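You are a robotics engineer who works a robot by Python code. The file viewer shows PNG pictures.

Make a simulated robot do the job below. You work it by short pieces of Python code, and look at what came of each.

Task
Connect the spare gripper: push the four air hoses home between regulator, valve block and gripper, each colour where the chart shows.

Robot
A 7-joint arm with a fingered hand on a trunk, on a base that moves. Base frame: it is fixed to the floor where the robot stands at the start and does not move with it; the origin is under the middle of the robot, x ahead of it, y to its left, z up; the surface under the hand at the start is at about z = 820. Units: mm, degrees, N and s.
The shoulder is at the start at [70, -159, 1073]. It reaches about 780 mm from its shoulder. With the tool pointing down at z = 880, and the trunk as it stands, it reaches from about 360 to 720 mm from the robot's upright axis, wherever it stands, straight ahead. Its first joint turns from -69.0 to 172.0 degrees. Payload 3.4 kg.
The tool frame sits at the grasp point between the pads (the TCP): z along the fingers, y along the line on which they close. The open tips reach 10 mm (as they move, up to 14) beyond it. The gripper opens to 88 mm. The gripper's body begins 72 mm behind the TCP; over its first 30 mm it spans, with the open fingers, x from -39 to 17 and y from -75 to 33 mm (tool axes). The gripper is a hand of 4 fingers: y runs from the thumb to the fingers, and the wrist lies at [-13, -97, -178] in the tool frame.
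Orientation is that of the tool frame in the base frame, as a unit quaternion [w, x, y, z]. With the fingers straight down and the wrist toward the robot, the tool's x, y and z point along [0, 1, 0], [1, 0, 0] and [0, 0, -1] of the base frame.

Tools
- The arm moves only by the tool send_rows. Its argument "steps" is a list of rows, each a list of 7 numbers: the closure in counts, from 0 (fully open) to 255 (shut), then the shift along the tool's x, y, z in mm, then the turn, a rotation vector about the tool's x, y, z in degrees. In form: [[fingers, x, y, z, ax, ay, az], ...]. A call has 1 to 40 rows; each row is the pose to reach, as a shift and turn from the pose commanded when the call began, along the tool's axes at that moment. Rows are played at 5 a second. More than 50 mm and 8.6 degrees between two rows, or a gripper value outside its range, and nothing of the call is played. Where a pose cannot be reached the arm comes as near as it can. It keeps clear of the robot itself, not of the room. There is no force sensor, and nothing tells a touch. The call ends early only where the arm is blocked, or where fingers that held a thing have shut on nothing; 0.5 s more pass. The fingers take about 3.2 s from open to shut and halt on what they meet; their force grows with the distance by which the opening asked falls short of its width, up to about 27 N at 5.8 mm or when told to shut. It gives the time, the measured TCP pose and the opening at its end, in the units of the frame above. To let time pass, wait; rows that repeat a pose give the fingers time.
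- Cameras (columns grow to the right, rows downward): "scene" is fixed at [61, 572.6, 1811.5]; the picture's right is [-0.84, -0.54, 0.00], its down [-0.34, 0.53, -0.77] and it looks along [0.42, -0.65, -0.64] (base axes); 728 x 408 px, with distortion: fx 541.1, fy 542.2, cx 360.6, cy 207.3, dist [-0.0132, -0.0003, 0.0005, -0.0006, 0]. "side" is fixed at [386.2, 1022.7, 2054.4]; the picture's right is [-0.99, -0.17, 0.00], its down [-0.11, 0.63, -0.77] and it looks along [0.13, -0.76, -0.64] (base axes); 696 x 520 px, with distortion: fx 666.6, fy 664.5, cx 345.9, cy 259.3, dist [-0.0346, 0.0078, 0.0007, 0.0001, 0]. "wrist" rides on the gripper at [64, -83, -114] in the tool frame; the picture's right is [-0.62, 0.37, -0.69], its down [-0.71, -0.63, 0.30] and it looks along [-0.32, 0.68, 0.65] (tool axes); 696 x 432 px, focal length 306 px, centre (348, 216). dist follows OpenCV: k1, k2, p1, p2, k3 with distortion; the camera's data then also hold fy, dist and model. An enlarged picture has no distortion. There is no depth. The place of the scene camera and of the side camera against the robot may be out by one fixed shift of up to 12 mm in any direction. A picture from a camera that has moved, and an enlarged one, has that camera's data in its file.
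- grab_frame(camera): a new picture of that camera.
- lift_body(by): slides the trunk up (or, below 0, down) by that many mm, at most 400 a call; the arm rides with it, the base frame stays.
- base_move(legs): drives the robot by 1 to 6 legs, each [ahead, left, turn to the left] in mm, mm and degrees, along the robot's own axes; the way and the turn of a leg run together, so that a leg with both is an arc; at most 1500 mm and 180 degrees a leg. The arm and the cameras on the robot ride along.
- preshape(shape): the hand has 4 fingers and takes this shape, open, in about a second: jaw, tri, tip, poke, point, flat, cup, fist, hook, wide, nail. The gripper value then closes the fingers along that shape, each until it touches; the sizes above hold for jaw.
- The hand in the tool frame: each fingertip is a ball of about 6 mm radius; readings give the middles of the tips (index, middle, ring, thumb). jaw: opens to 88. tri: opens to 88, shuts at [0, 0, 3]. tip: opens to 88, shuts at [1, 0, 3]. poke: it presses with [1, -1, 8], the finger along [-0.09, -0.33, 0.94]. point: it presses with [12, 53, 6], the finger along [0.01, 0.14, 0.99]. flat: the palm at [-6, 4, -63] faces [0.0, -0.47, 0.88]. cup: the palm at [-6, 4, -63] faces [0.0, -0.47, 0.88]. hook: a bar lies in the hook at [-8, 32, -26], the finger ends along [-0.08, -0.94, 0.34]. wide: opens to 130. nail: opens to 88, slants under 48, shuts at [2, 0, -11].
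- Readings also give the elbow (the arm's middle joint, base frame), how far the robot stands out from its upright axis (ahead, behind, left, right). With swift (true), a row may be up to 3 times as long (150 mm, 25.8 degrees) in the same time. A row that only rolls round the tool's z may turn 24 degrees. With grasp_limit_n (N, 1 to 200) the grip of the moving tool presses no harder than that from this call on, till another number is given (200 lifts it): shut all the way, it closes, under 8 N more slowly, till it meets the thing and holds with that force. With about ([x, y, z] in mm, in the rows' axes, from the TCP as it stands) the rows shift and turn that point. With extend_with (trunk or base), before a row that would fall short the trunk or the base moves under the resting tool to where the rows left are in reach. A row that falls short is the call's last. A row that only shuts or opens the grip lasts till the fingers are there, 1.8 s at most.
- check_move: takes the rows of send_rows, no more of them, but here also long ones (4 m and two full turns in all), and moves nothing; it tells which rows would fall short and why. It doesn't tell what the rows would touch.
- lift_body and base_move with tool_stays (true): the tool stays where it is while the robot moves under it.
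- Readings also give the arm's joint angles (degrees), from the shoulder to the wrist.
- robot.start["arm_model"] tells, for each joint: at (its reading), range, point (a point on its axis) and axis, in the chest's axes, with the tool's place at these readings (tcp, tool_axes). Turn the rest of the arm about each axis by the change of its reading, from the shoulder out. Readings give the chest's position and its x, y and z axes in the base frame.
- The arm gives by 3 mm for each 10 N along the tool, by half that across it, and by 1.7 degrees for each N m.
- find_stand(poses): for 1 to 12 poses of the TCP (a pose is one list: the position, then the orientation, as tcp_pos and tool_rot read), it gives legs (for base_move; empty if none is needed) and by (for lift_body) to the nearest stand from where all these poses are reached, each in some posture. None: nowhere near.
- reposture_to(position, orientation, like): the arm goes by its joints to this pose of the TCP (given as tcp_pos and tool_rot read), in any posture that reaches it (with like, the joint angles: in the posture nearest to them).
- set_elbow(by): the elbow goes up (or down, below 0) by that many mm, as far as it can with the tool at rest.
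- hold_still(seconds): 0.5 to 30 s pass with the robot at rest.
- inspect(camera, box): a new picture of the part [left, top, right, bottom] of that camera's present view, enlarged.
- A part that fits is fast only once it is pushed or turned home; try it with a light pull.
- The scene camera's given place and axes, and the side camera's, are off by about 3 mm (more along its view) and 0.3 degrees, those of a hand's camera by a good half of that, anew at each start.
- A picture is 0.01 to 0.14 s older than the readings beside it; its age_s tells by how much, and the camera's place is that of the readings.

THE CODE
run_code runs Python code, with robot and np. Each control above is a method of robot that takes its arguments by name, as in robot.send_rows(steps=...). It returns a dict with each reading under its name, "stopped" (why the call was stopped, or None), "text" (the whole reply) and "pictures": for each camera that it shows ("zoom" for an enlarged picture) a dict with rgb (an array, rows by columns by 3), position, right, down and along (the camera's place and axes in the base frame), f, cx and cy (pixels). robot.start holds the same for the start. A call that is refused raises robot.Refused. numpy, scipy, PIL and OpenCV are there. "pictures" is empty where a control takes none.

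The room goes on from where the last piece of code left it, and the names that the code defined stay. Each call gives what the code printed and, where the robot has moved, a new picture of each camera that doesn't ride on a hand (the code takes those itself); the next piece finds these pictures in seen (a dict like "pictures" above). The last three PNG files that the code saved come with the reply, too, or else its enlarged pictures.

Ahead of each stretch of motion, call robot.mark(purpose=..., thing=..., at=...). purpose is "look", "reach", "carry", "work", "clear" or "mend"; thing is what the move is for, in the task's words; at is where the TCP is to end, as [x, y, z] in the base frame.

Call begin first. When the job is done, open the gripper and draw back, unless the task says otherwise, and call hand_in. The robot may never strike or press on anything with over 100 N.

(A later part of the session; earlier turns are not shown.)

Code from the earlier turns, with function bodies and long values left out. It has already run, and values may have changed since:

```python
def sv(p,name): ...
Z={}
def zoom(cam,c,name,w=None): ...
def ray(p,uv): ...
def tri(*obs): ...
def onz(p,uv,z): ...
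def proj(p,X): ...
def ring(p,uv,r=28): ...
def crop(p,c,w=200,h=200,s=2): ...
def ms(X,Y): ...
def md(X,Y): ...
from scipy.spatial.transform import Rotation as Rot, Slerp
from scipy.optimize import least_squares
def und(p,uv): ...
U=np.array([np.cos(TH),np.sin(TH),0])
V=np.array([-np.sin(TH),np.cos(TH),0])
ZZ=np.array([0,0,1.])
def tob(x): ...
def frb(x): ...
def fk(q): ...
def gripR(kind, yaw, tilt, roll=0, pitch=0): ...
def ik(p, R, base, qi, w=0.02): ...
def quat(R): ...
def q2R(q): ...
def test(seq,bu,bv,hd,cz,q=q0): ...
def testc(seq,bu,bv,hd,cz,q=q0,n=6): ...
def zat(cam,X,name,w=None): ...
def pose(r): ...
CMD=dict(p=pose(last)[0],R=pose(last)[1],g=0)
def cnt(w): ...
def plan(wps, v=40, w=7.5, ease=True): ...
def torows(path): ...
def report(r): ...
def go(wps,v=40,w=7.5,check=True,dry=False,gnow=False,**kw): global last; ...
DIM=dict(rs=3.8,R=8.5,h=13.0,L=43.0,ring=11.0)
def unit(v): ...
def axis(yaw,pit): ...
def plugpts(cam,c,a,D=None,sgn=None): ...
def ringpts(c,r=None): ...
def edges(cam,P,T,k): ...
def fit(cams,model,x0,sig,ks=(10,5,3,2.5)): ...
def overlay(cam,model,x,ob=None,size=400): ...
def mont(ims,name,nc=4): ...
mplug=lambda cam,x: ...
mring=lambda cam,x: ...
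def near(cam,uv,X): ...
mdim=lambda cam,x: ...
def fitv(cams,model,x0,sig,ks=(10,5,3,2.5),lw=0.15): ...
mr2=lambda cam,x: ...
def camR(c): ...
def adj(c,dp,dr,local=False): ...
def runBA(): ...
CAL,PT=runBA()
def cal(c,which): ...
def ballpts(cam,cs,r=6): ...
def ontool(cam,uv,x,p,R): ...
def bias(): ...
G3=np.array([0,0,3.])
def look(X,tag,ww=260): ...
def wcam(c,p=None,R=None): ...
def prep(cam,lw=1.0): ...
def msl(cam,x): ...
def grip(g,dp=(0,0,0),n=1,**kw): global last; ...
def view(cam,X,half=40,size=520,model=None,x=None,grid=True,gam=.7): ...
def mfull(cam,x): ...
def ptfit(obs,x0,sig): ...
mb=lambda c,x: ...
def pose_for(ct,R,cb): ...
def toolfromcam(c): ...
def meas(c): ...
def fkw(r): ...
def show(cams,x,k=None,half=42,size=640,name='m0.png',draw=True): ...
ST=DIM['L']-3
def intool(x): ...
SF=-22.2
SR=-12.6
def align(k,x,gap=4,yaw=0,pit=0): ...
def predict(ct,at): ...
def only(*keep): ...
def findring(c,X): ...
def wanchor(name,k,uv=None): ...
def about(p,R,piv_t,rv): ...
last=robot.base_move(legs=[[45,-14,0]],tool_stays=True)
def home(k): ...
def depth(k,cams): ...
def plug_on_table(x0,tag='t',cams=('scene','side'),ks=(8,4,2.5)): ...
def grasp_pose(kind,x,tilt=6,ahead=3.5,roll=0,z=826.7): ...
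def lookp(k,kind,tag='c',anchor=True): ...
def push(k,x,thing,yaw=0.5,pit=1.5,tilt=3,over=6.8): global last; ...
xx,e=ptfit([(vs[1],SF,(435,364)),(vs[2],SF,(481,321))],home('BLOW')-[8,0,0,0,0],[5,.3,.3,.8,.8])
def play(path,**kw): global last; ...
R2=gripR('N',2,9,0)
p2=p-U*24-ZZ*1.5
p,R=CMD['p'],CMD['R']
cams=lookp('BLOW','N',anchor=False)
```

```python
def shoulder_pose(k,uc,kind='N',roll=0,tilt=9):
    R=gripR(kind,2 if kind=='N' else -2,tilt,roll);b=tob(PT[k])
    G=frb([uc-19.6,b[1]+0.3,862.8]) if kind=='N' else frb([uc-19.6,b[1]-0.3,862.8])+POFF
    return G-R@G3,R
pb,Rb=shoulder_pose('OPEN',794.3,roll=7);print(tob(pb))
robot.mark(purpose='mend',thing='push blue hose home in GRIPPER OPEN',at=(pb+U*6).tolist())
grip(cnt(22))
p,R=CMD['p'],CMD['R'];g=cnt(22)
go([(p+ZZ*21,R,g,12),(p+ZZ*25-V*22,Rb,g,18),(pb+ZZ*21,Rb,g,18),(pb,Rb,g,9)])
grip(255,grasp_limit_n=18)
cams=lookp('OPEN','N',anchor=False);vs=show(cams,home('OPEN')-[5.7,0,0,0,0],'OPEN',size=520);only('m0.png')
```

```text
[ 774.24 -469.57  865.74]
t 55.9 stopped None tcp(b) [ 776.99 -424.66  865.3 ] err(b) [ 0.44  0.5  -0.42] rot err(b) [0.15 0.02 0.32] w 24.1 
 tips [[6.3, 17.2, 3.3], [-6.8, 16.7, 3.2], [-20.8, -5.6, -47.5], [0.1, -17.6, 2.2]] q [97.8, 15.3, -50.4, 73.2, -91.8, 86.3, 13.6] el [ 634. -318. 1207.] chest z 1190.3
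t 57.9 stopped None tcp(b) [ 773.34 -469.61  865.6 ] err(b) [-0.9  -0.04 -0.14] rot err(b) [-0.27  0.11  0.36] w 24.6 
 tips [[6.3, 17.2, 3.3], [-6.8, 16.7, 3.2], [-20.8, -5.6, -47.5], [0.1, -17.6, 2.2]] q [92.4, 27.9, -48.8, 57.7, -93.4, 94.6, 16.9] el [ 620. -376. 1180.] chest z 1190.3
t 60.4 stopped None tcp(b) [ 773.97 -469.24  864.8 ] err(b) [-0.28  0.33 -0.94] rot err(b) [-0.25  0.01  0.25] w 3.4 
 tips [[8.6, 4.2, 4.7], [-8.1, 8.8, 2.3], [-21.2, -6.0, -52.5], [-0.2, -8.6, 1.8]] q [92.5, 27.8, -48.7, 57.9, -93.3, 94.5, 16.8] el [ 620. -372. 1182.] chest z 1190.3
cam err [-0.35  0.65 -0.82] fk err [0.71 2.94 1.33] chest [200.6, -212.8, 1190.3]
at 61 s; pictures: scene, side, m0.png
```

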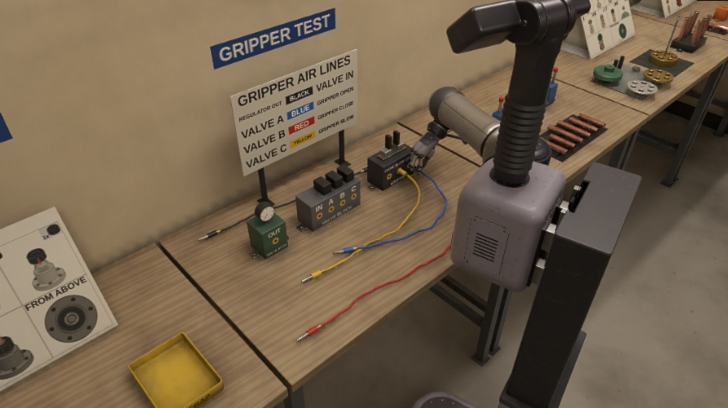

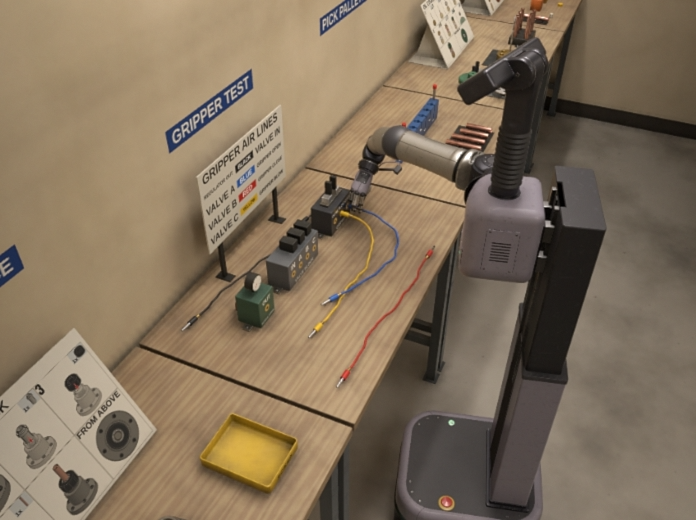

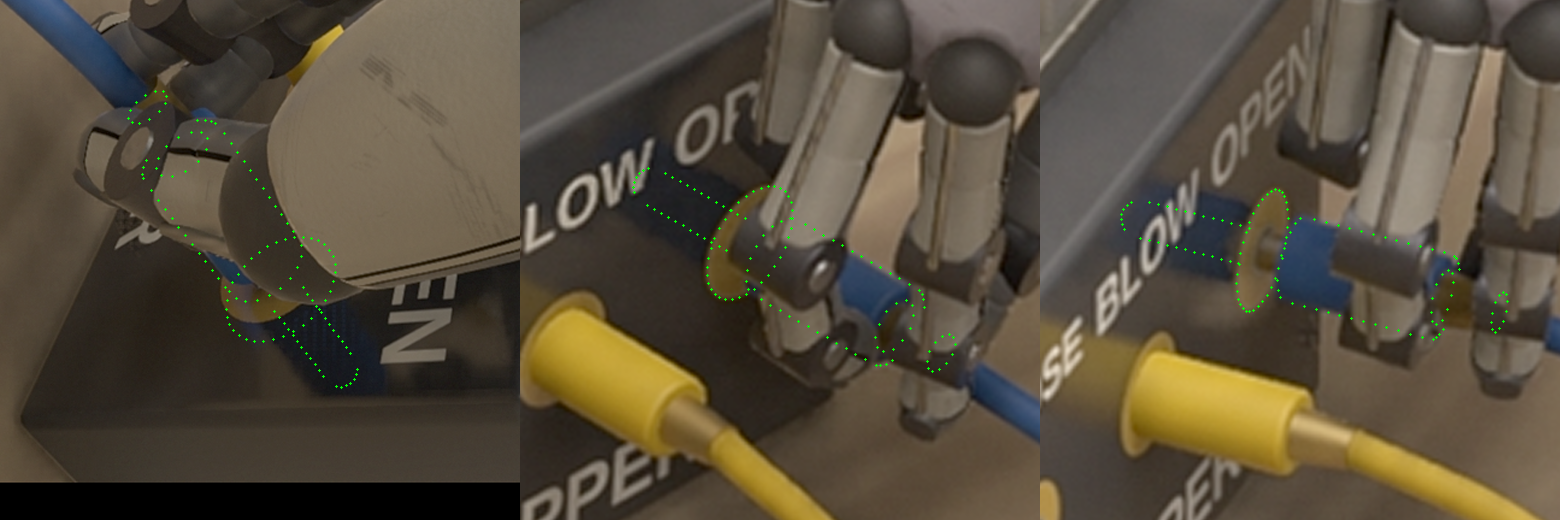

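```python
p,R=CMD['p'],CMD['R']
robot.mark(purpose='work',thing='push blue hose home in GRIPPER OPEN, light pull',at=(p+U*6).tolist())
play([(p+U*s,R,255) for s in (4,8,12,15,15,10,6,3)])
cams=lookp('OPEN','N',anchor=False);vs=show(cams,home('OPEN'),'OPEN',size=520)
xr,cs=plug_on_table(np.array([514.7,-392.2,826,-92.8,-1]),cams=('side',));show(cs,xr,name='m1.png',size=400);only('m0.png','m1.png')
pg,Rg=grasp_pose('N',xr,roll=1,ahead=4,z=826.3)
go([(CMD['p']+ZZ*30-U*4,CMD['R'],cnt(30),16),(frb([640,-430,915]),gripR('N',-45,8),cnt(30)),(pg+ZZ*24,Rg,cnt(30)),(pg,Rg,cnt(30),8)],w=8.2,dry=True)
```

```text
t 63.1 stopped None tcp(b) [ 779.02 -470.    866.  ] err(b) [ 1.77 -0.43  0.26] rot err(b) [ 0.15 -0.28  0.13] w 1.2 
 tips [[7.5, 5.1, 4.5], [-8.1, 9.3, 2.6], [-21.1, -3.5, -55.1], [0.4, -8.3, 2.0]] q [91.8, 28.5, -48.4, 55.9, -93.1, 94.9, 17.8] el [ 622. -381. 1179.] chest z 1190.3
cam err [ 2.16 -0.98  0.17] fk err [1.82 2.22 1.1 ] chest [201.5, -212.9, 1190.3]
[ 514.74 -392.02  826.    -92.88   -1.01] (41, 41)
18 would fall short: row 12, 13, 14, 15, 16, 17, 18 (row 12: joint 4 at its end (1 is at the shoulder); short by 15.0 mm and 5.0 degrees; no clear posture reaches the last pose from here; it does with the base 71.0 mm ahead and 71.0 to the left; it does with the tool turned by [14.0, -4.0, 0.0] degrees about the base axes; with extend_with the robot looks for a place from which the rows are in reach)
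fingertips at the last pose, as now bent (base frame): [[407.0, -500.0, 824.0], [407.0, -515.0, 827.0], [392.0, -518.0, 886.0], [394.0, -502.0, 826.0]]
at 63 s; pictures: scene, side, m0.png, m1.png
```

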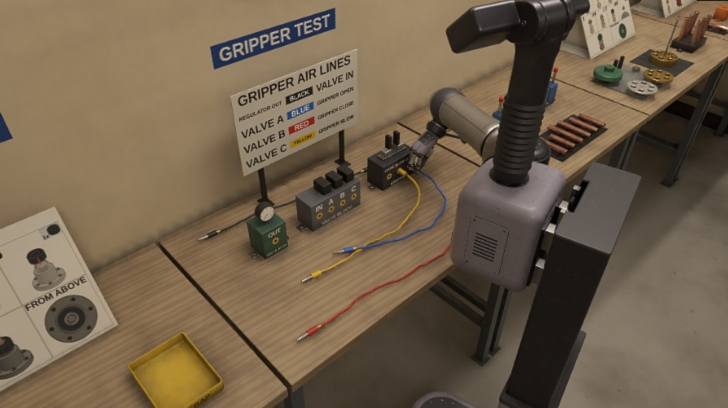

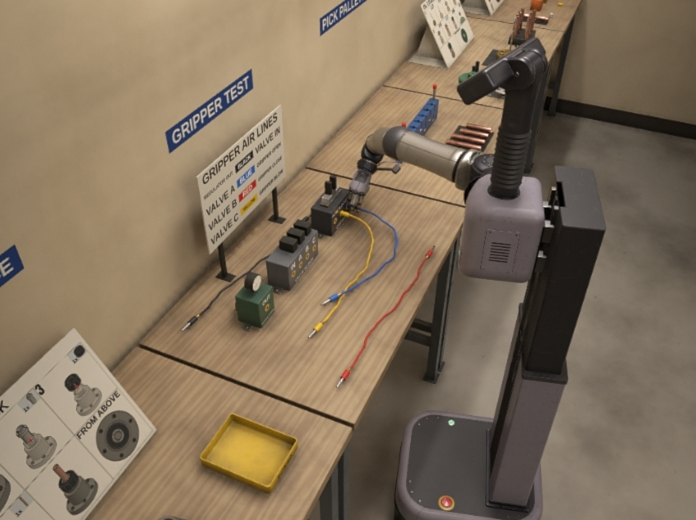

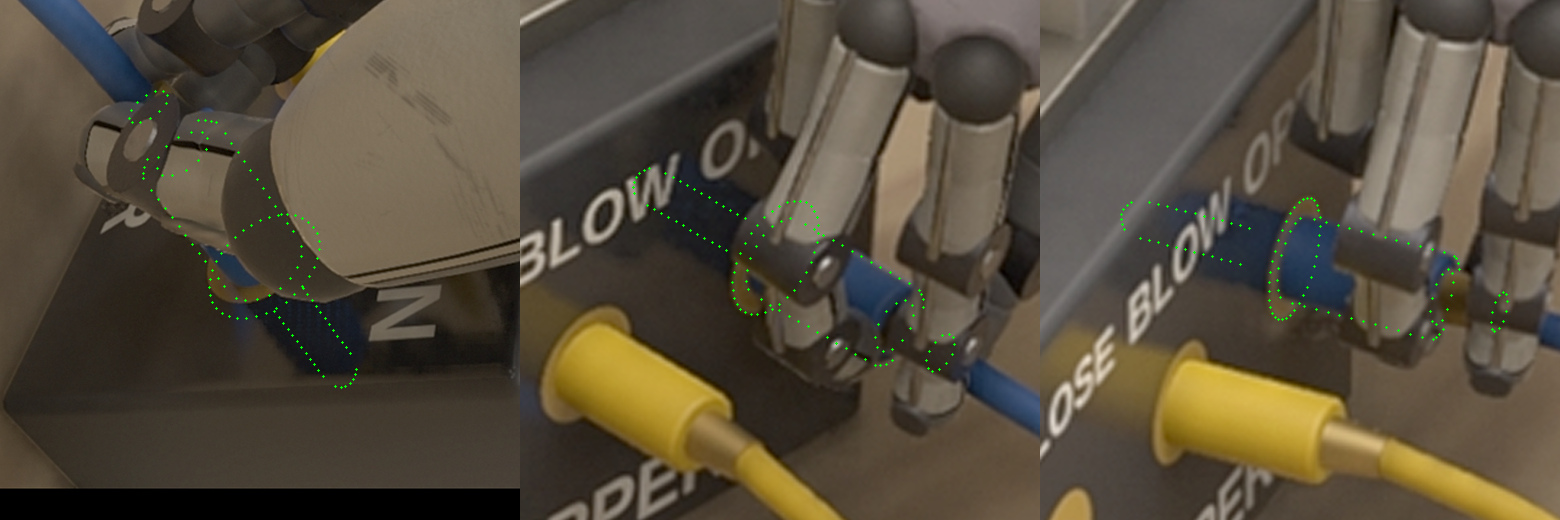

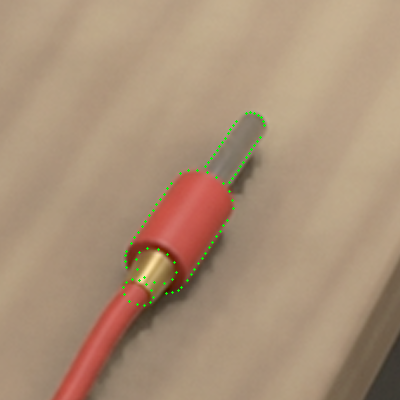

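```python
zoom('scene',(335,258),'s_t');zoom('side',(328,312),'d_t');zoom('side',(350,280),'d_o',w=280);only('s_t.png','d_t.png','d_o.png')
```

```text
at 63 s; pictures: s_t.png, d_t.png, d_o.png
```

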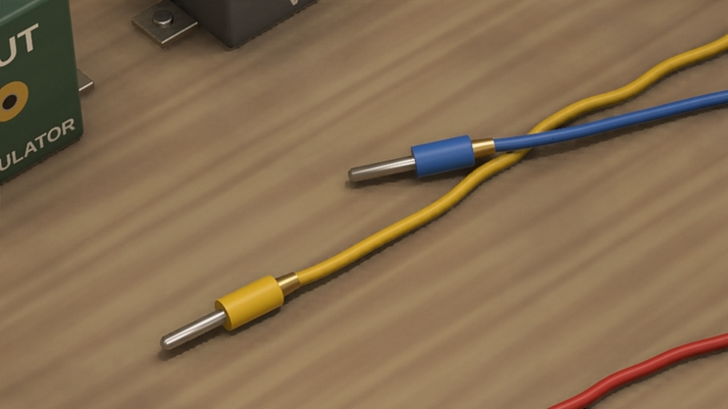

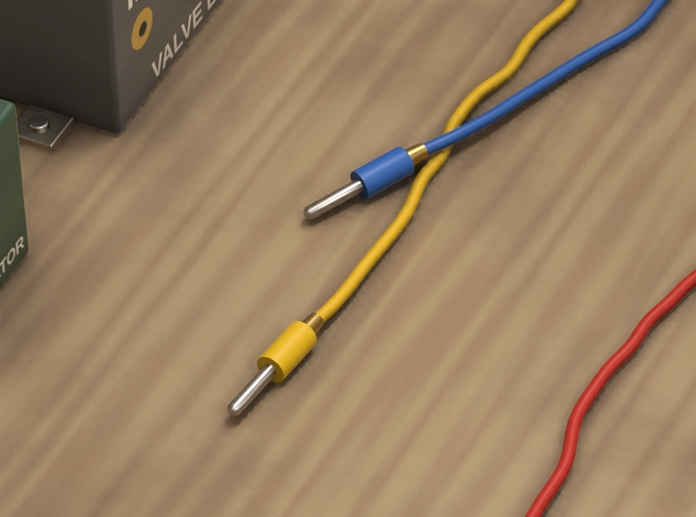

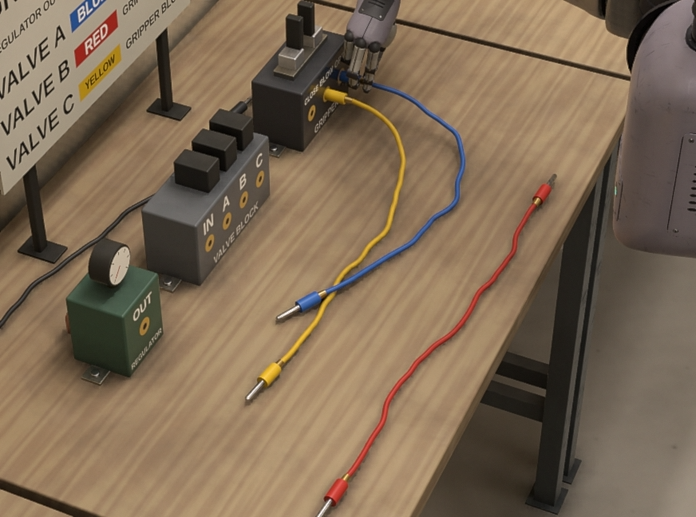

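```python
cs=[cal(Z['s_t'],'s_'),cal(Z['d_t'],'d_')]
def plug_manual(cs,pts,x0,zsig=.7,psig=5):
    ob=[]
    for c,(fe,ce,tp) in zip(cs,pts): ob+=[(c,SF,fe),(c,0,ce),(c,ST,tp)]
    x,e=ptfit(ob,np.array(x0,float),[100,100,zsig,100,psig]);print('manual',x,abs(e).max().round(2));return x
xb=plug_manual(cs,[((495,147),(443,156),(355,175)),((426,150),(383,172),(311,212))],[700,-100,826,60,0])
xy=plug_manual(cs,[((298,279),(250,303),(167,342)),((319,316),(288,351),(235,408))],[700,0,826,80,0])
for uv in [(410,205),(422,180),(440,157),(452,128)]:
    h=onz(cs[1],uv,822)-frb(xb[:3]);a=axis(xb[3],0);print('yellow hose rel: along',(h@a).round(1),'side',(h@np.cross(ZZ,a)).round(1))
show(cs,xb,name='m0.png',size=450);only('m0.png')
```

```text
manual [ 688.47 -106.15  826.78   59.51   -3.98] 0.86
manual [678.6   12.07 826.48  80.94  -1.52] 0.84
yellow hose rel: along 0.0 side 20.1
yellow hose rel: along -13.8 side 9.7
yellow hose rel: along -29.3 side 1.8
yellow hose rel: along -45.1 side -11.1
at 63 s; pictures: m0.png
```

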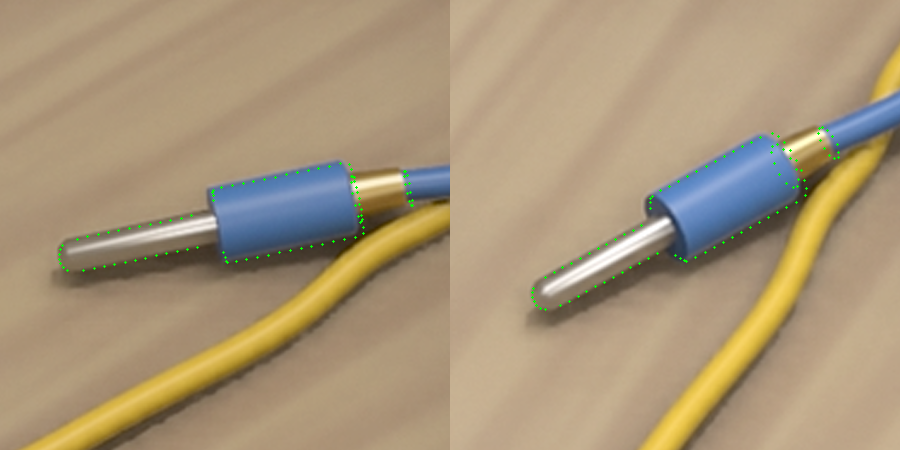

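```python
xy,cs=plug_on_table(np.r_[xy[:2],826,xy[3],-1],ks=(4,2.5));xy[3]=(xy[3]+80.9)/2
pg,Rg=grasp_pose('P',xy,tilt=5,roll=-1,ahead=5.5,z=826.3)
robot.mark(purpose='clear',thing='blue hose at GRIPPER OPEN',at=(CMD['p']+ZZ*30).tolist())
grip(cnt(22))
robot.mark(purpose='reach',thing='yellow hose, valve end',at=pg.tolist())
go([(CMD['p']+ZZ*28-U*2,CMD['R'],cnt(22),16),(frb([750,-400,910]),gripR('N',-14,7),cnt(30)),(pg+ZZ*55-V*40,gripR('P',xy[3]+9,4),cnt(30)),(pg+ZZ*22,Rg,cnt(30),30)],w=8.2,v=45)
def hover_check(x,ks=(14,8,4,2.5),lw=.5):
    cams=look(frb(x[:3])+[0,0,8],'a',ww=200);cams[0]=wcam(Z['w_a']);print('cam err',tob(toolfromcam(Z['w_a'])[0]-CMD['p']))
    xw,q,ob=fitv(cams[:1],msl,x,[3,3,3,1,.1],ks=ks,lw=lw);print('wrist',xw,q,'diff',xw-x);show(cams,xw,size=500);only('m0.png');return xw,cams
xw,cams=hover_check(xy)
```

```text
[679.25  12.79 825.98  81.85  -0.98] (81, 82)
t 65.1 stopped None tcp(b) [ 778.24 -470.2   864.7 ] err(b) [ 1.   -0.63 -1.04] rot err(b) [ 0.13 -0.16  0.15] w 23.3 
 tips [[7.0, 16.7, 3.7], [-6.7, 16.7, 3.2], [-21.1, -5.7, -47.1], [-0.1, -16.9, 1.8]] q [91.9, 28.5, -48.4, 56.0, -93.1, 94.9, 17.8] el [ 619. -376. 1178.] chest z 1190.3
t 70.4 stopped None tcp(b) [675.6    6.29 850.8 ] err(b) [-2.73 -0.82 -0.49] rot err(b) [0.16 0.04 0.17] w 30.1 
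 tips [[7.5, 22.0, 4.0], [-6.9, 21.8, 2.7], [-21.1, -5.7, -47.1], [0.0, -21.5, 1.9]] q [86.5, 13.8, 62.9, 105.0, -137.1, -81.7, 130.3] el [ 632. -261. 1160.] chest z 1189.2
cam err [-2.82 -1.58  0.78]
wrist [682.44  10.38 819.42  79.3   -0.98] (8, 14) diff [ 3.19 -2.41 -6.56 -2.08  0.  ]
at 70 s; pictures: scene, side, m0.png
```

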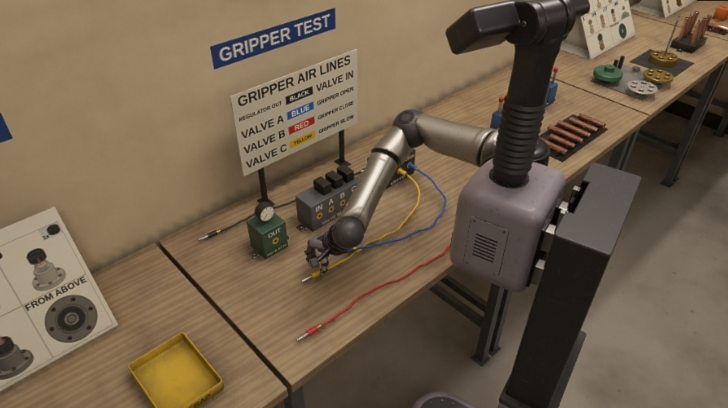

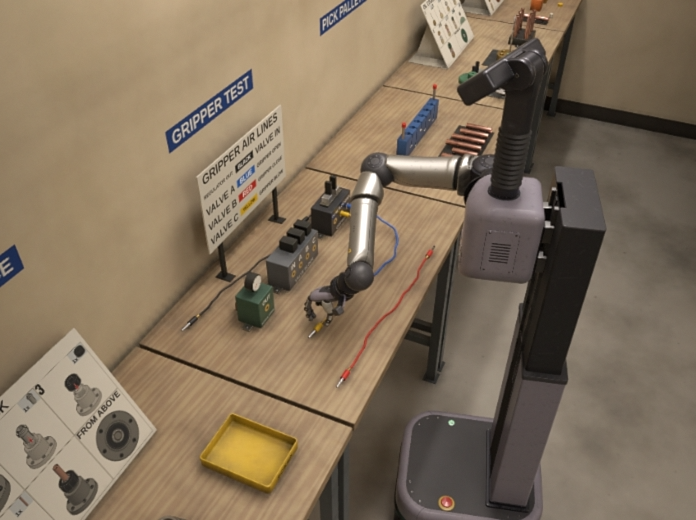

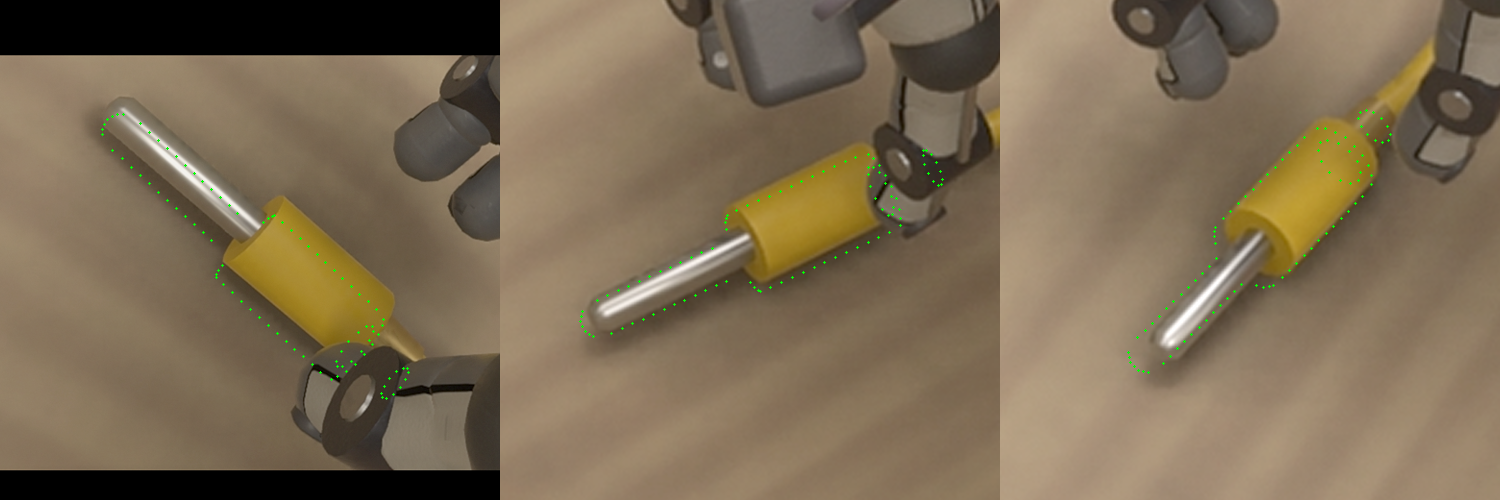

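```python
def hover_fit(x,lw=.5):
    p,R=meas(Z['w_a']);c=wcam(Z['w_a']);x0=x.copy();x0[:3]-=tob(p-CMD['p'])
    xw,q,ob=fitv([c],msl,x0,[3,3,1,1,.1],ks=(14,8,4,2.5),lw=lw);print('wrist',xw,q,'diff',xw-x);show([c],xw,size=500);only('m0.png');return xw
xw=hover_fit(xy)
pg,Rg=grasp_pose('P',xw,tilt=5,roll=-1,ahead=5,z=826.3)
Ri=gripR('P',-9,6,0);pe=frb([802,-238,867])
go([(pg,Rg,cnt(30)),(frb([700,-80,880]),gripR('P',50,6),cnt(30)),(pe-U*45,Ri,cnt(30)),(pe,Ri,cnt(30))],dry=True);
```

```text
wrist [682.9   12.84 825.73  81.53  -0.96] (36, 37) diff [ 3.65  0.05 -0.25  0.16  0.02]
15 every row is in reach
fingertips at the last pose, as now bent (base frame): [[715.0, -453.0, 863.0], [702.0, -448.0, 863.0], [695.0, -415.0, 911.0], [725.0, -412.0, 865.0]]
at 70 s; pictures: scene, side, m0.png
```

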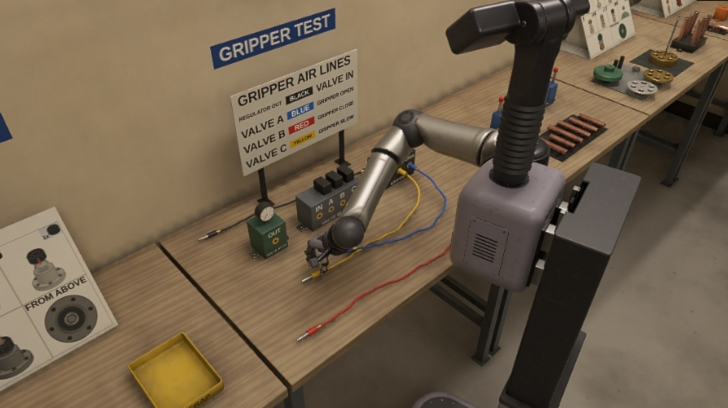

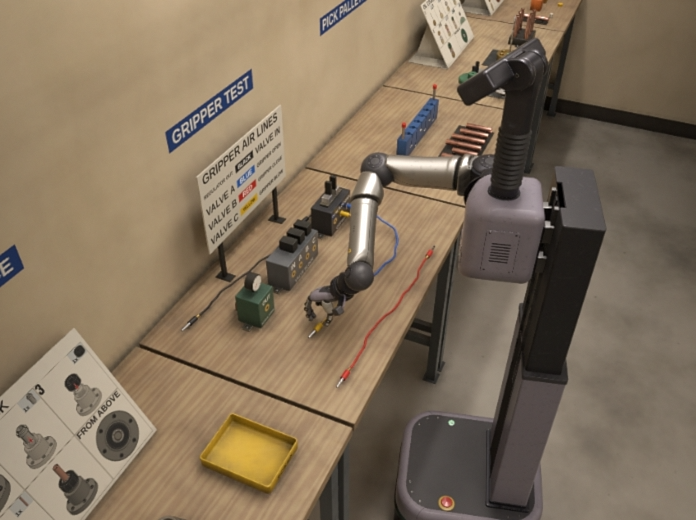

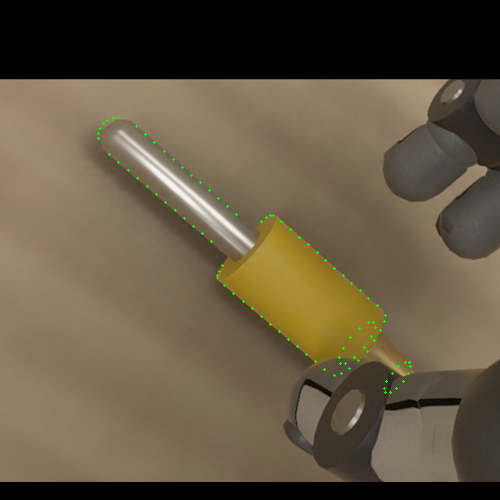

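```python
go([(pg+ZZ*14,Rg,cnt(30),8),(pg,Rg,cnt(30),8)])
grip(255,grasp_limit_n=12)
cams=look(frb(xy[:3])+[0,0,8],'b',ww=200);only('w_b.png','d_b.png')
```

```text
t 71.5 stopped None tcp(b) [681.08   7.08 829.4 ] err(b) [-1.   -0.56  0.11] rot err(b) [0.16 0.04 0.01] w 30.1 
 tips [[7.5, 22.0, 4.0], [-6.9, 21.8, 2.7], [-21.1, -5.7, -47.1], [0.0, -21.5, 1.9]] q [84.4, 12.6, 61.1, 101.4, -138.9, -79.3, 130.6] el [ 630. -257. 1148.] chest z 1189.3
t 73.8 stopped None tcp(b) [680.98   7.06 829.6 ] err(b) [-1.1  -0.59  0.31] rot err(b) [0.15 0.19 0.17] w 7.8 
 tips [[6.3, 7.6, 3.3], [-7.7, 8.6, 3.0], [-20.9, -6.0, -51.8], [0.0, -12.8, 2.5]] q [84.5, 12.7, 61.1, 101.5, -138.9, -79.3, 130.6] el [ 628. -258. 1152.] chest z 1189.3
at 74 s; pictures: scene, side, w_b.png, d_b.png
```

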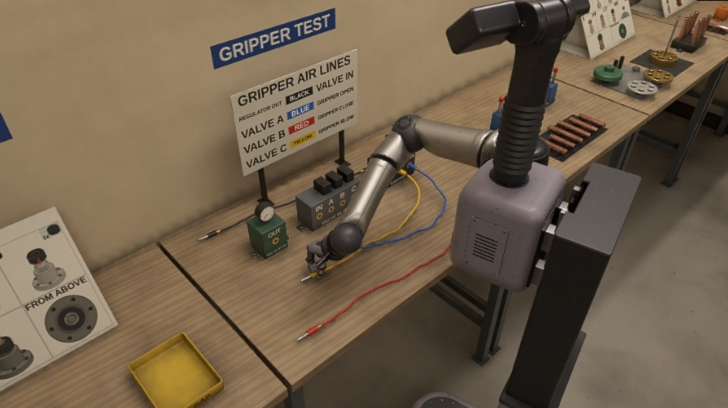

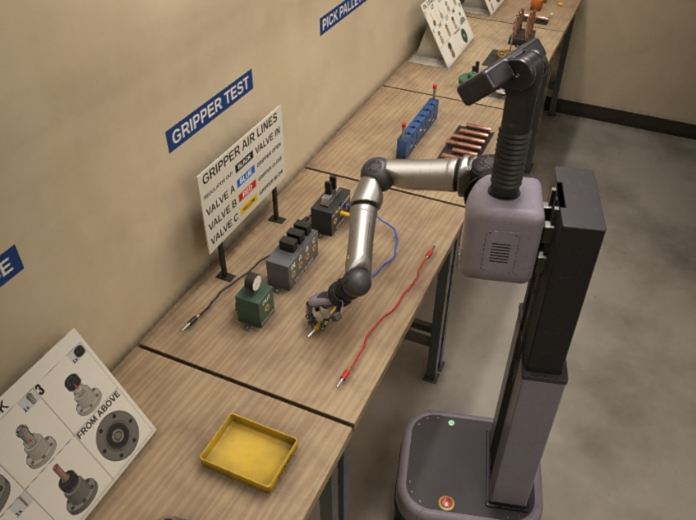

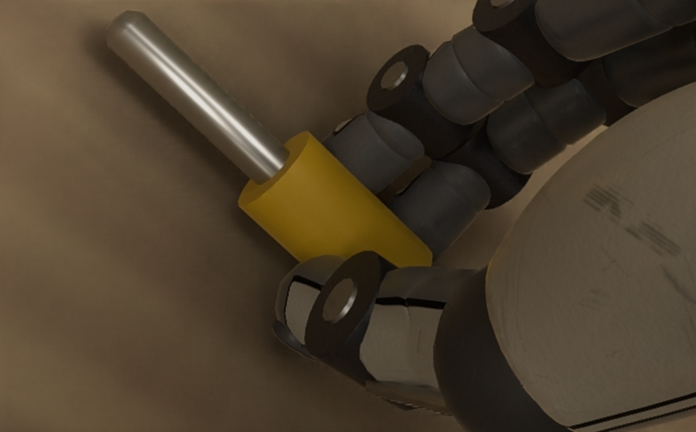

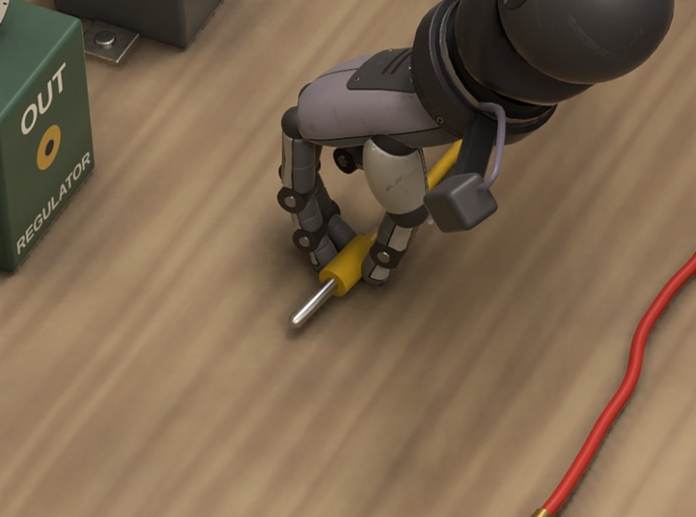

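```python
ct=np.array([6.5,-2.5,5]);at=unit([.99,-.06,.06])
Ri=gripR('P',-4,5,0);pi_=PT['C']-U*9-Ri@(ct+at*DIM['L'])
robot.mark(purpose='carry',thing='yellow hose to VALVE C',at=pi_.tolist())
r=go([(CMD['p']+ZZ*14,CMD['R'],255,8),(frb([708,-12,862]),gripR('P',52,5),255,20),(frb([738,-90,874]),gripR('P',22,5),255,24),(pi_,Ri,255,24)],w=7.5)
cams=lookp('C','P');x=predict(ct,at);print(x);vs=show(cams,x,'C',size=520);only('m0.png')
```

```text
t 77.7 stopped None tcp(b) [ 754.5  -240.52  865.6 ] err(b) [ 0.87 -0.73 -1.43] rot err(b) [ 0.23  0.03 -0.02] w 7.2 
 tips [[7.2, 8.0, 2.6], [-7.8, 9.4, 3.2], [-21.4, -4.0, -55.0], [-0.5, -13.4, 3.2]] q [82.3, 40.3, 73.5, 94.0, -111.4, -103.8, 167.1] el [ 615. -388. 1149.] chest z 1189.9
cam err [ 1.11 -2.07 -1.67] fk err [ 0.41  1.35 -0.08] chest [200.8, -212.2, 1189.9]
ring C offset(b) [ 2.22  6.37 -3.56] (0, 0)
[ 760.69 -237.77  862.62   -0.54    1.53]
at 78 s; pictures: scene, side, m0.png
```

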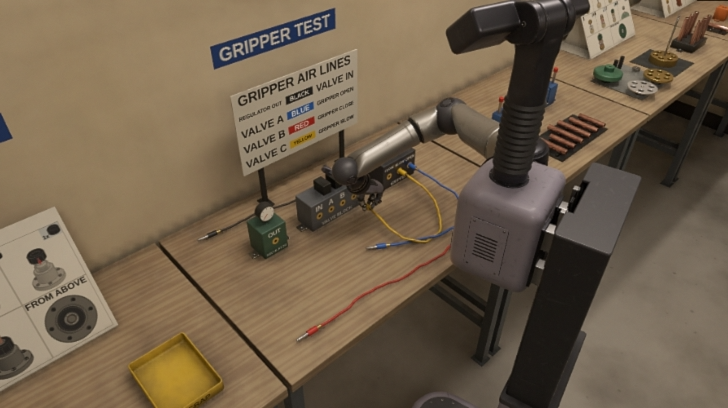

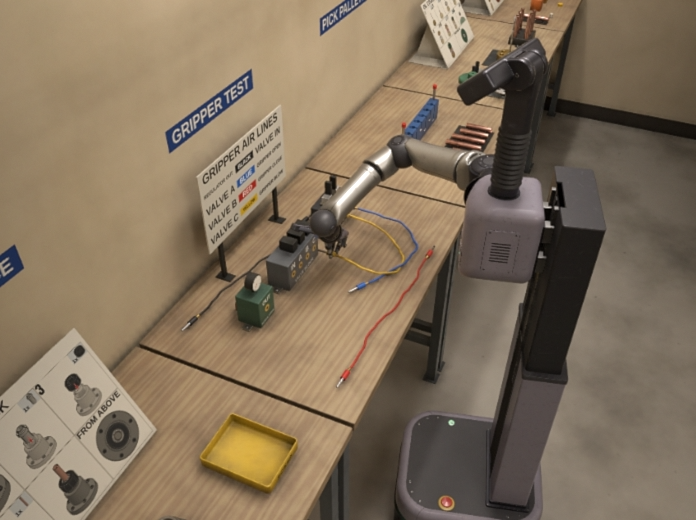

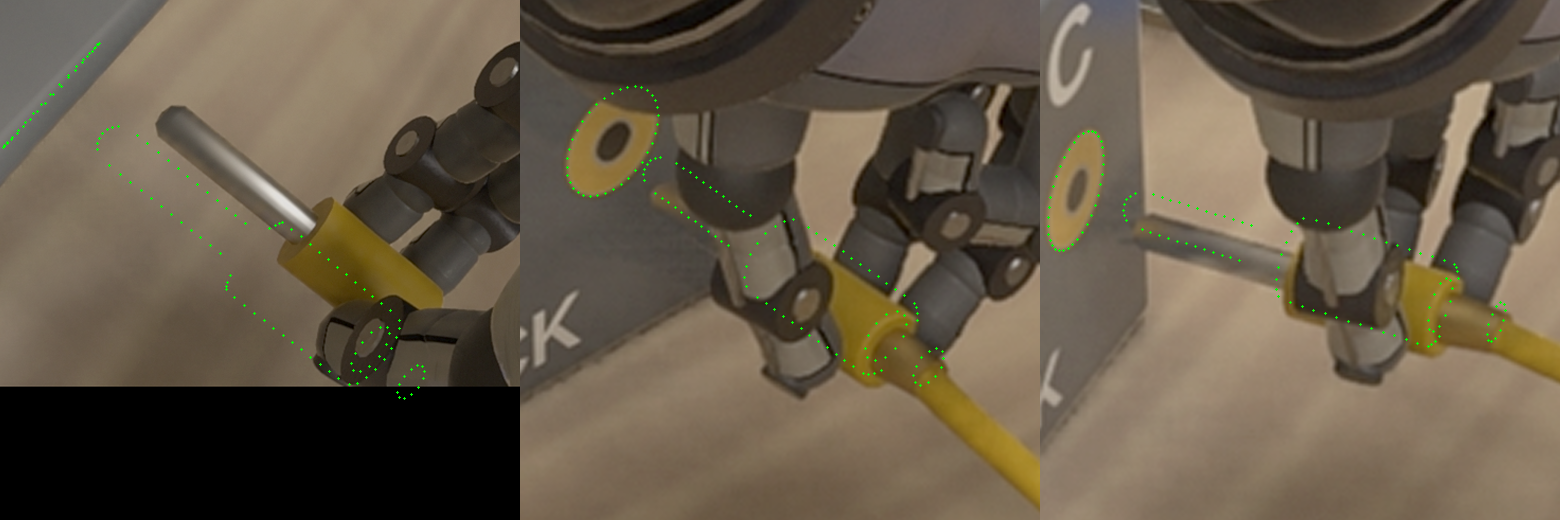

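```python
BLK={'val':(-86,-264,813.1),'reg':(72,-2,813.5)}
def panchor(name,blk='val'):
    p,R=meas(Z[name]);c=wcam(Z[name],p,CMD['R']);v0,v1,uf=BLK[blk]
    cu=tob(c['position'])[0];z=906 if cu>uf else 819
    vs_=np.linspace(v1+6,v1+70,25) if blk=='reg' else np.linspace(max(v1+6,tob(p)[1]-20),tob(p)[1]+55,25)
    m=lambda cam,x:(np.array([frb([uf+x[0],v,z]) for v in vs_]),np.tile(V,(25,1)),0)
    x,q,ob=fitv([c],m,np.zeros(1),[5],ks=(30,10,4,2.5),lw=.3);print('cam u',round(cu,1),'edge offset',x,q)
    c['position']=c['position']-U*x[0];c['ov']=overlay(c,m,[0],size=400);return c
zoom('wrist',(265,240),'w_c',w=280);cams[0]=panchor('w_c');mont([cams[0]['ov']],'m1.png')
vs=show(cams,x,'C',size=600,half=42,draw=False);only('m0.png','m1.png','w_c.png')
```

```text
cam u 814.6 edge offset [0.65] (15, 17)
at 78 s; pictures: w_c.png, m1.png, m0.png
```

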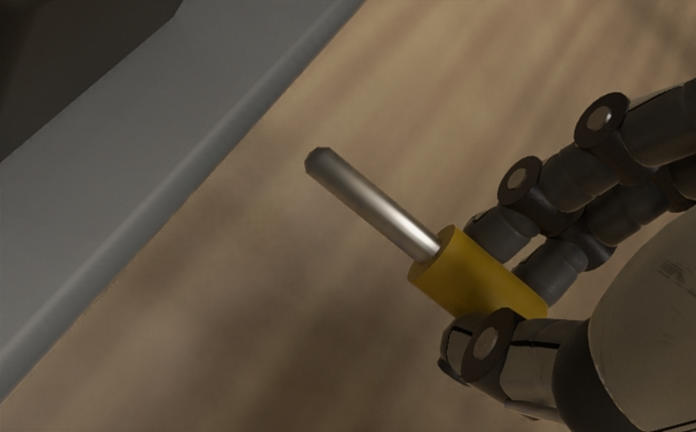

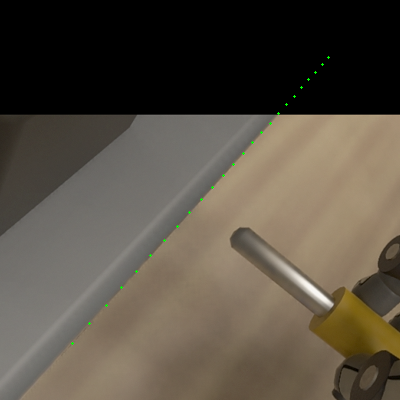

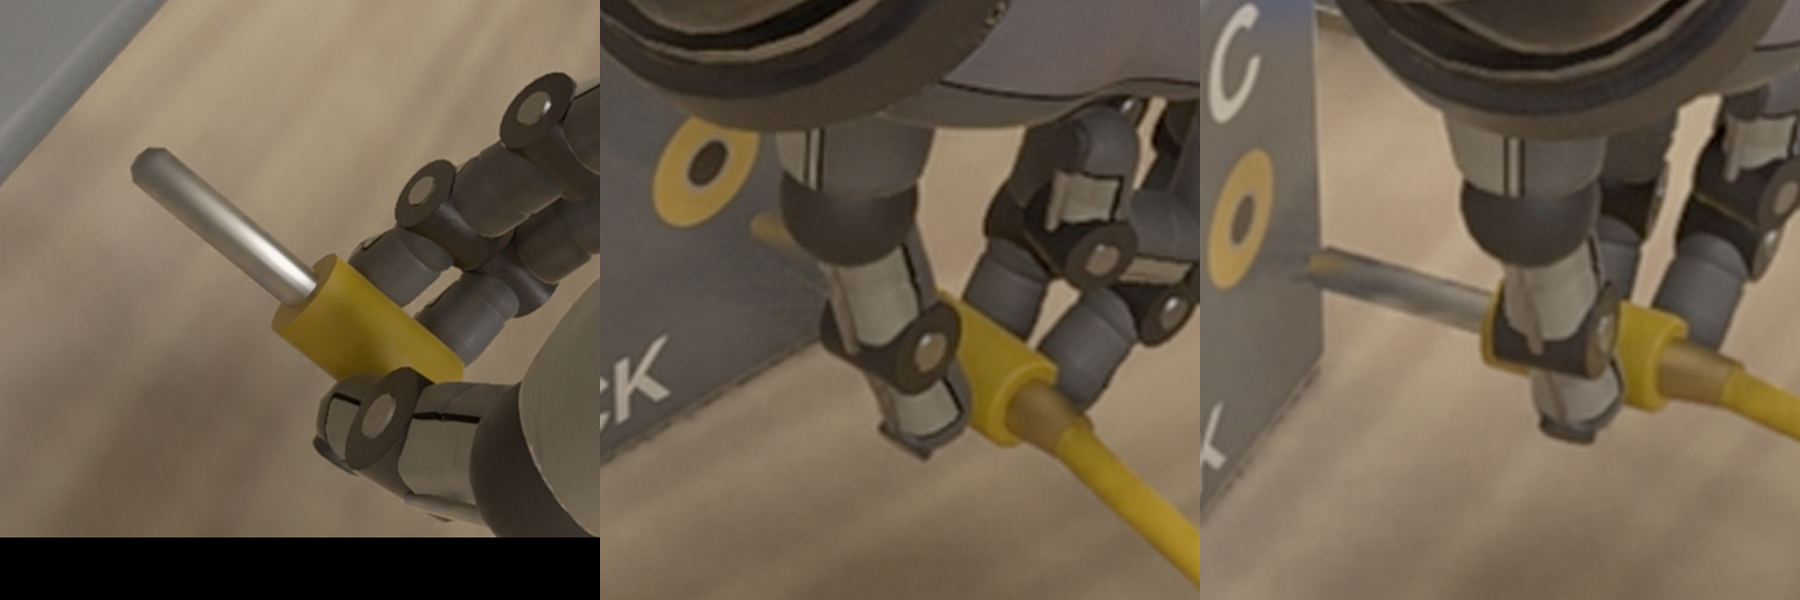

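```python
def ptfit2(wobs,fobs,x0):
    def f(y):
        x=y[:5];r=[]
        for i,(c,s,uv) in enumerate(wobs+fobs):
            X=frb(x[:3])+axis(x[3],x[4])*s-(frb(y[5:]) if i<len(wobs) else 0)
            r.append((proj(c,X)-uv)*np.linalg.norm(X-c['position'])/c['f']/.3)
        return np.concatenate(r+[y[5:]/[.3,1.5,1.5]])
    s=least_squares(f,np.r_[x0,0,0,0]);sd=np.sqrt(np.diag(np.linalg.inv(s.jac.T@s.jac)));print(s.x,'sd',sd[:5],'res',s.fun[:-3]*.3);return s.x[:5]
x=ptfit2([(vs[0],ST,(156,172)),(vs[0],13,(299,289))],[(vs[1],ST,(170,229)),(vs[1],SR,(428,404)),(vs[1],SF,(472,436)),(vs[2],ST,(131,268)),(vs[2],SR,(468,363)),(vs[2],SF,(530,383))],x)
ct,at=intool(x);_=show(cams,x,'C',size=600);only('m0.png')
```

```text
[ 758.93 -237.48  860.3    -0.98   -0.77    0.17    3.71    0.68] sd [0.27 0.38 0.39 0.39 0.41] res [-0.68 -0.43  0.55  0.42  0.29  0.04 -0.23 -0.1   0.19 -0.08 -0.24 -0.12  0.13  0.3   0.13  0.  ]
tool c [ 4.53 -2.67  7.15] a [ 0.99 -0.05  0.1 ] tip(b) [ 802.52 -238.23  859.72]
at 78 s; pictures: m0.png
```

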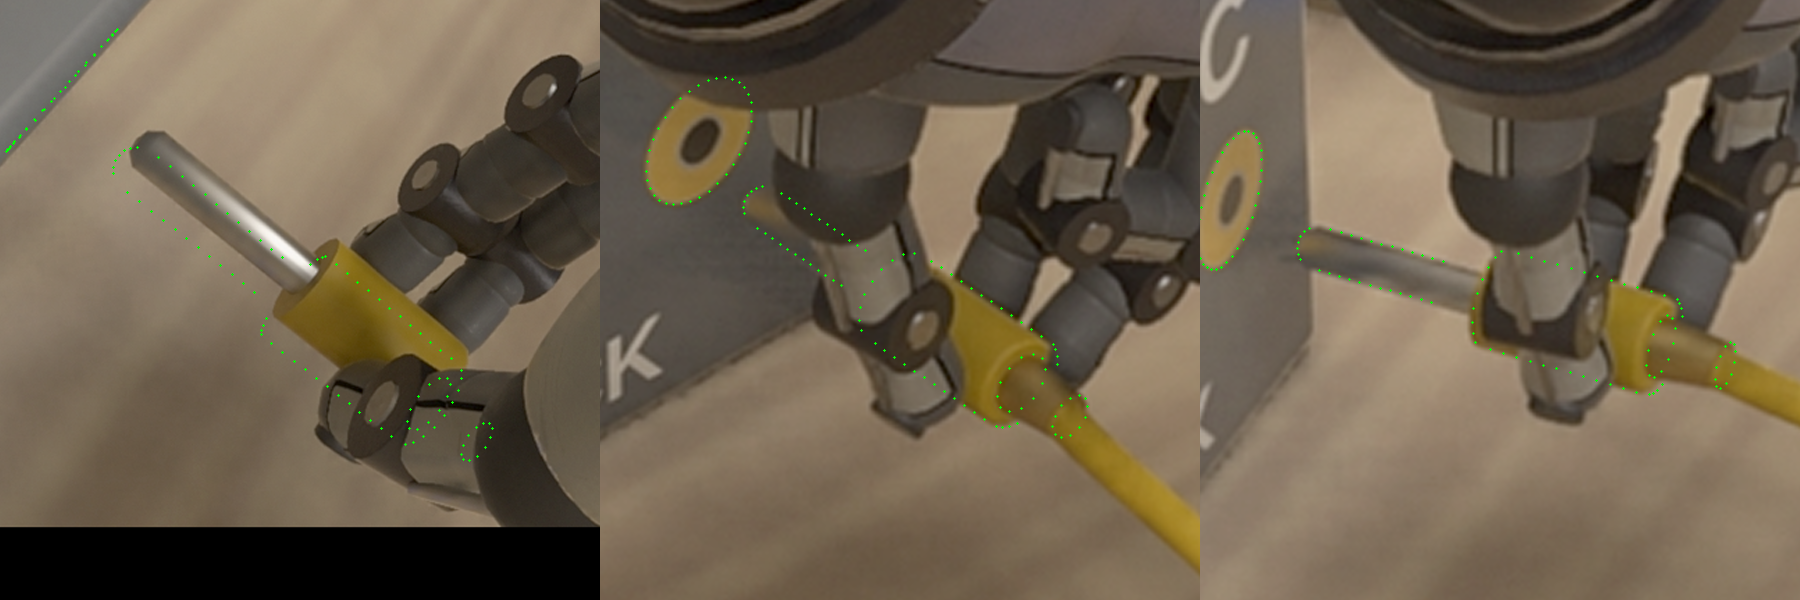

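```python
def start_stem(k,x,thing,yaw=0,pit=0.5,depth=22):
    p,R=align(k,x,3,yaw,pit)
    robot.mark(purpose='work',thing=thing,at=(p+U*(3+depth)).tolist())
    play(plan([(p,R,255,4)],w=3)+[(p+U*s,R,255) for s in (2.5,6,11,16,21,depth+3)])
start_stem('C',x,'push yellow hose into VALVE C',yaw=-0.5)
cams=lookp('C','P',anchor=False);vs=show(cams,home('C')-[10.5,0,0,0,0],'C',size=520);only('m0.png')
```

```text
t 80.1 stopped None tcp(b) [ 782.92 -242.14  868.  ] err(b) [-3.33 -2.   -2.01] rot err(b) [-0.16  0.45 -0.07] w 7.2 
 tips [[7.9, 7.6, 3.2], [-7.8, 9.4, 3.2], [-21.4, -4.0, -55.0], [-1.2, -12.8, 2.3]] q [82.3, 37.7, 74.2, 86.5, -112.7, -102.7, 162.0] el [ 618. -373. 1152.] chest z 1188.3
cam err [-3.38 -2.07 -1.23] fk err [-4.08 -1.23 -1.8 ] chest [198.1, -213.9, 1188.3]
at 80 s; pictures: scene, side, m0.png
```

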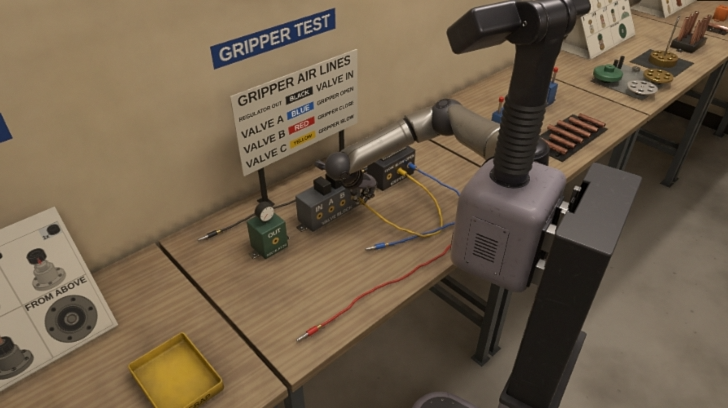

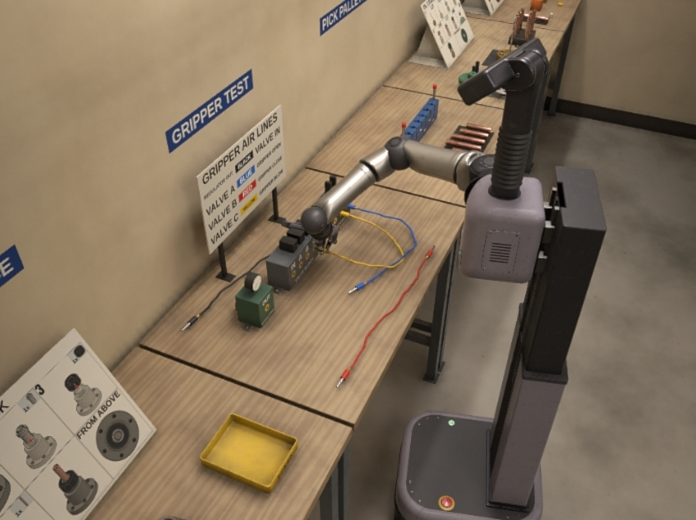

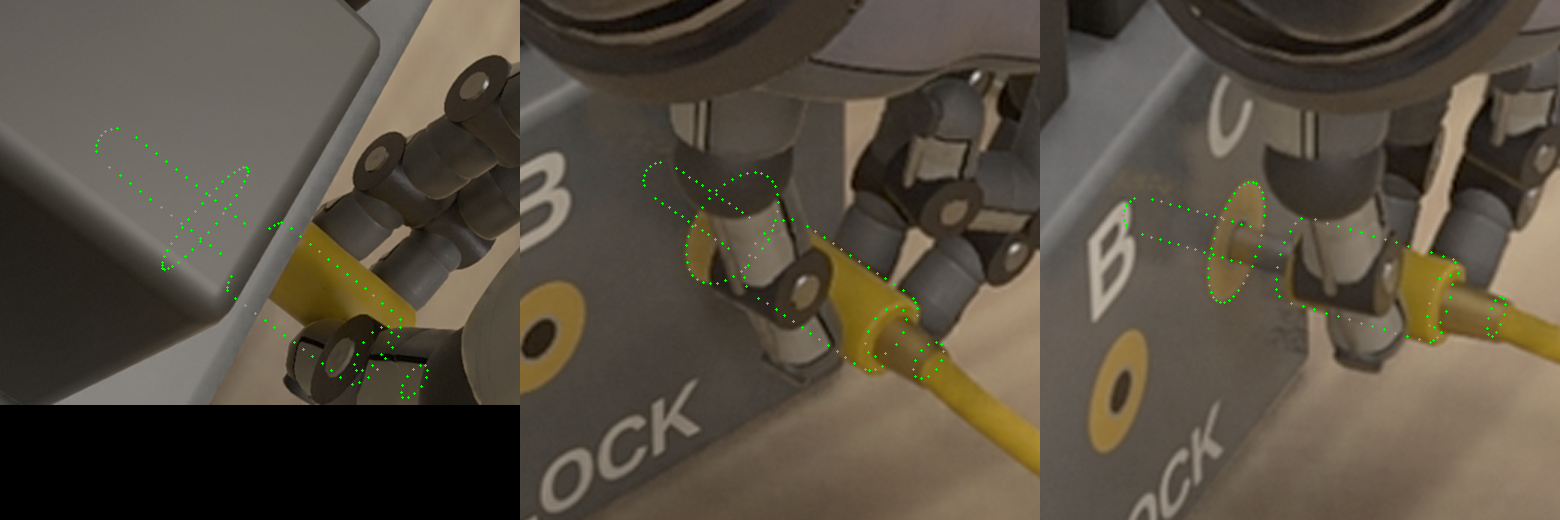

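```python
def regrip(du,kind,dz=-1.5,dv=0,roll=0,tilt=8,w=22):
    p,R=CMD['p'],CMD['R'];R2=gripR(kind,2 if kind=='N' else -2,tilt,roll);p2=p+R@G3+U*du+V*dv+ZZ*dz-R2@G3
    sl=Slerp([0,1],Rot.from_matrix([R,R2]));pa=p-U*3.5;g=cnt(w)
    play([(p-U*2.5,R,g),(pa,R,g)]+[(pa+(p2-pa)*s,sl(s).as_matrix(),g) for s in (.08,.35,.72,1)])
    grip(255,grasp_limit_n=18)
regrip(772.5-tob(CMD['p'])[0],'P')
cams=lookp('C','P',anchor=False);vs=show(cams,home('C')-[11.5,0,0,0,0],'C',size=520);only('m0.png')
```

```text
t 82.2 stopped None tcp(b) [ 772.45 -241.24  867.1 ] err(b) [ 0.04 -1.09 -1.4 ] rot err(b) [-0.25  0.2   0.01] w 20.8 
 tips [[7.6, 15.4, 2.6], [-7.2, 17.3, 4.0], [-21.2, -6.0, -46.3], [0.1, -18.0, 3.2]] q [82.7, 39.6, 73.0, 92.2, -114.7, -102.4, 165.4] el [ 616. -385. 1153.] chest z 1189.2
t 84.0 stopped None tcp(b) [ 772.28 -240.15  868.3 ] err(b) [-0.13  0.   -0.2 ] rot err(b) [-0.23 -0.02  0.02] w 4.2 
 tips [[8.3, 7.7, 4.2], [-7.4, 5.2, 2.6], [-20.9, -5.7, -52.1], [-1.9, -11.5, 2.6]] q [82.7, 39.5, 73.1, 92.3, -114.6, -102.5, 165.5] el [ 616. -385. 1153.] chest z 1189.2
cam err [-0.94 -0.48 -0.39] fk err [-0.87  1.38  0.15] chest [199.9, -213.0, 1189.2]
at 84 s; pictures: scene, side, m0.png
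```

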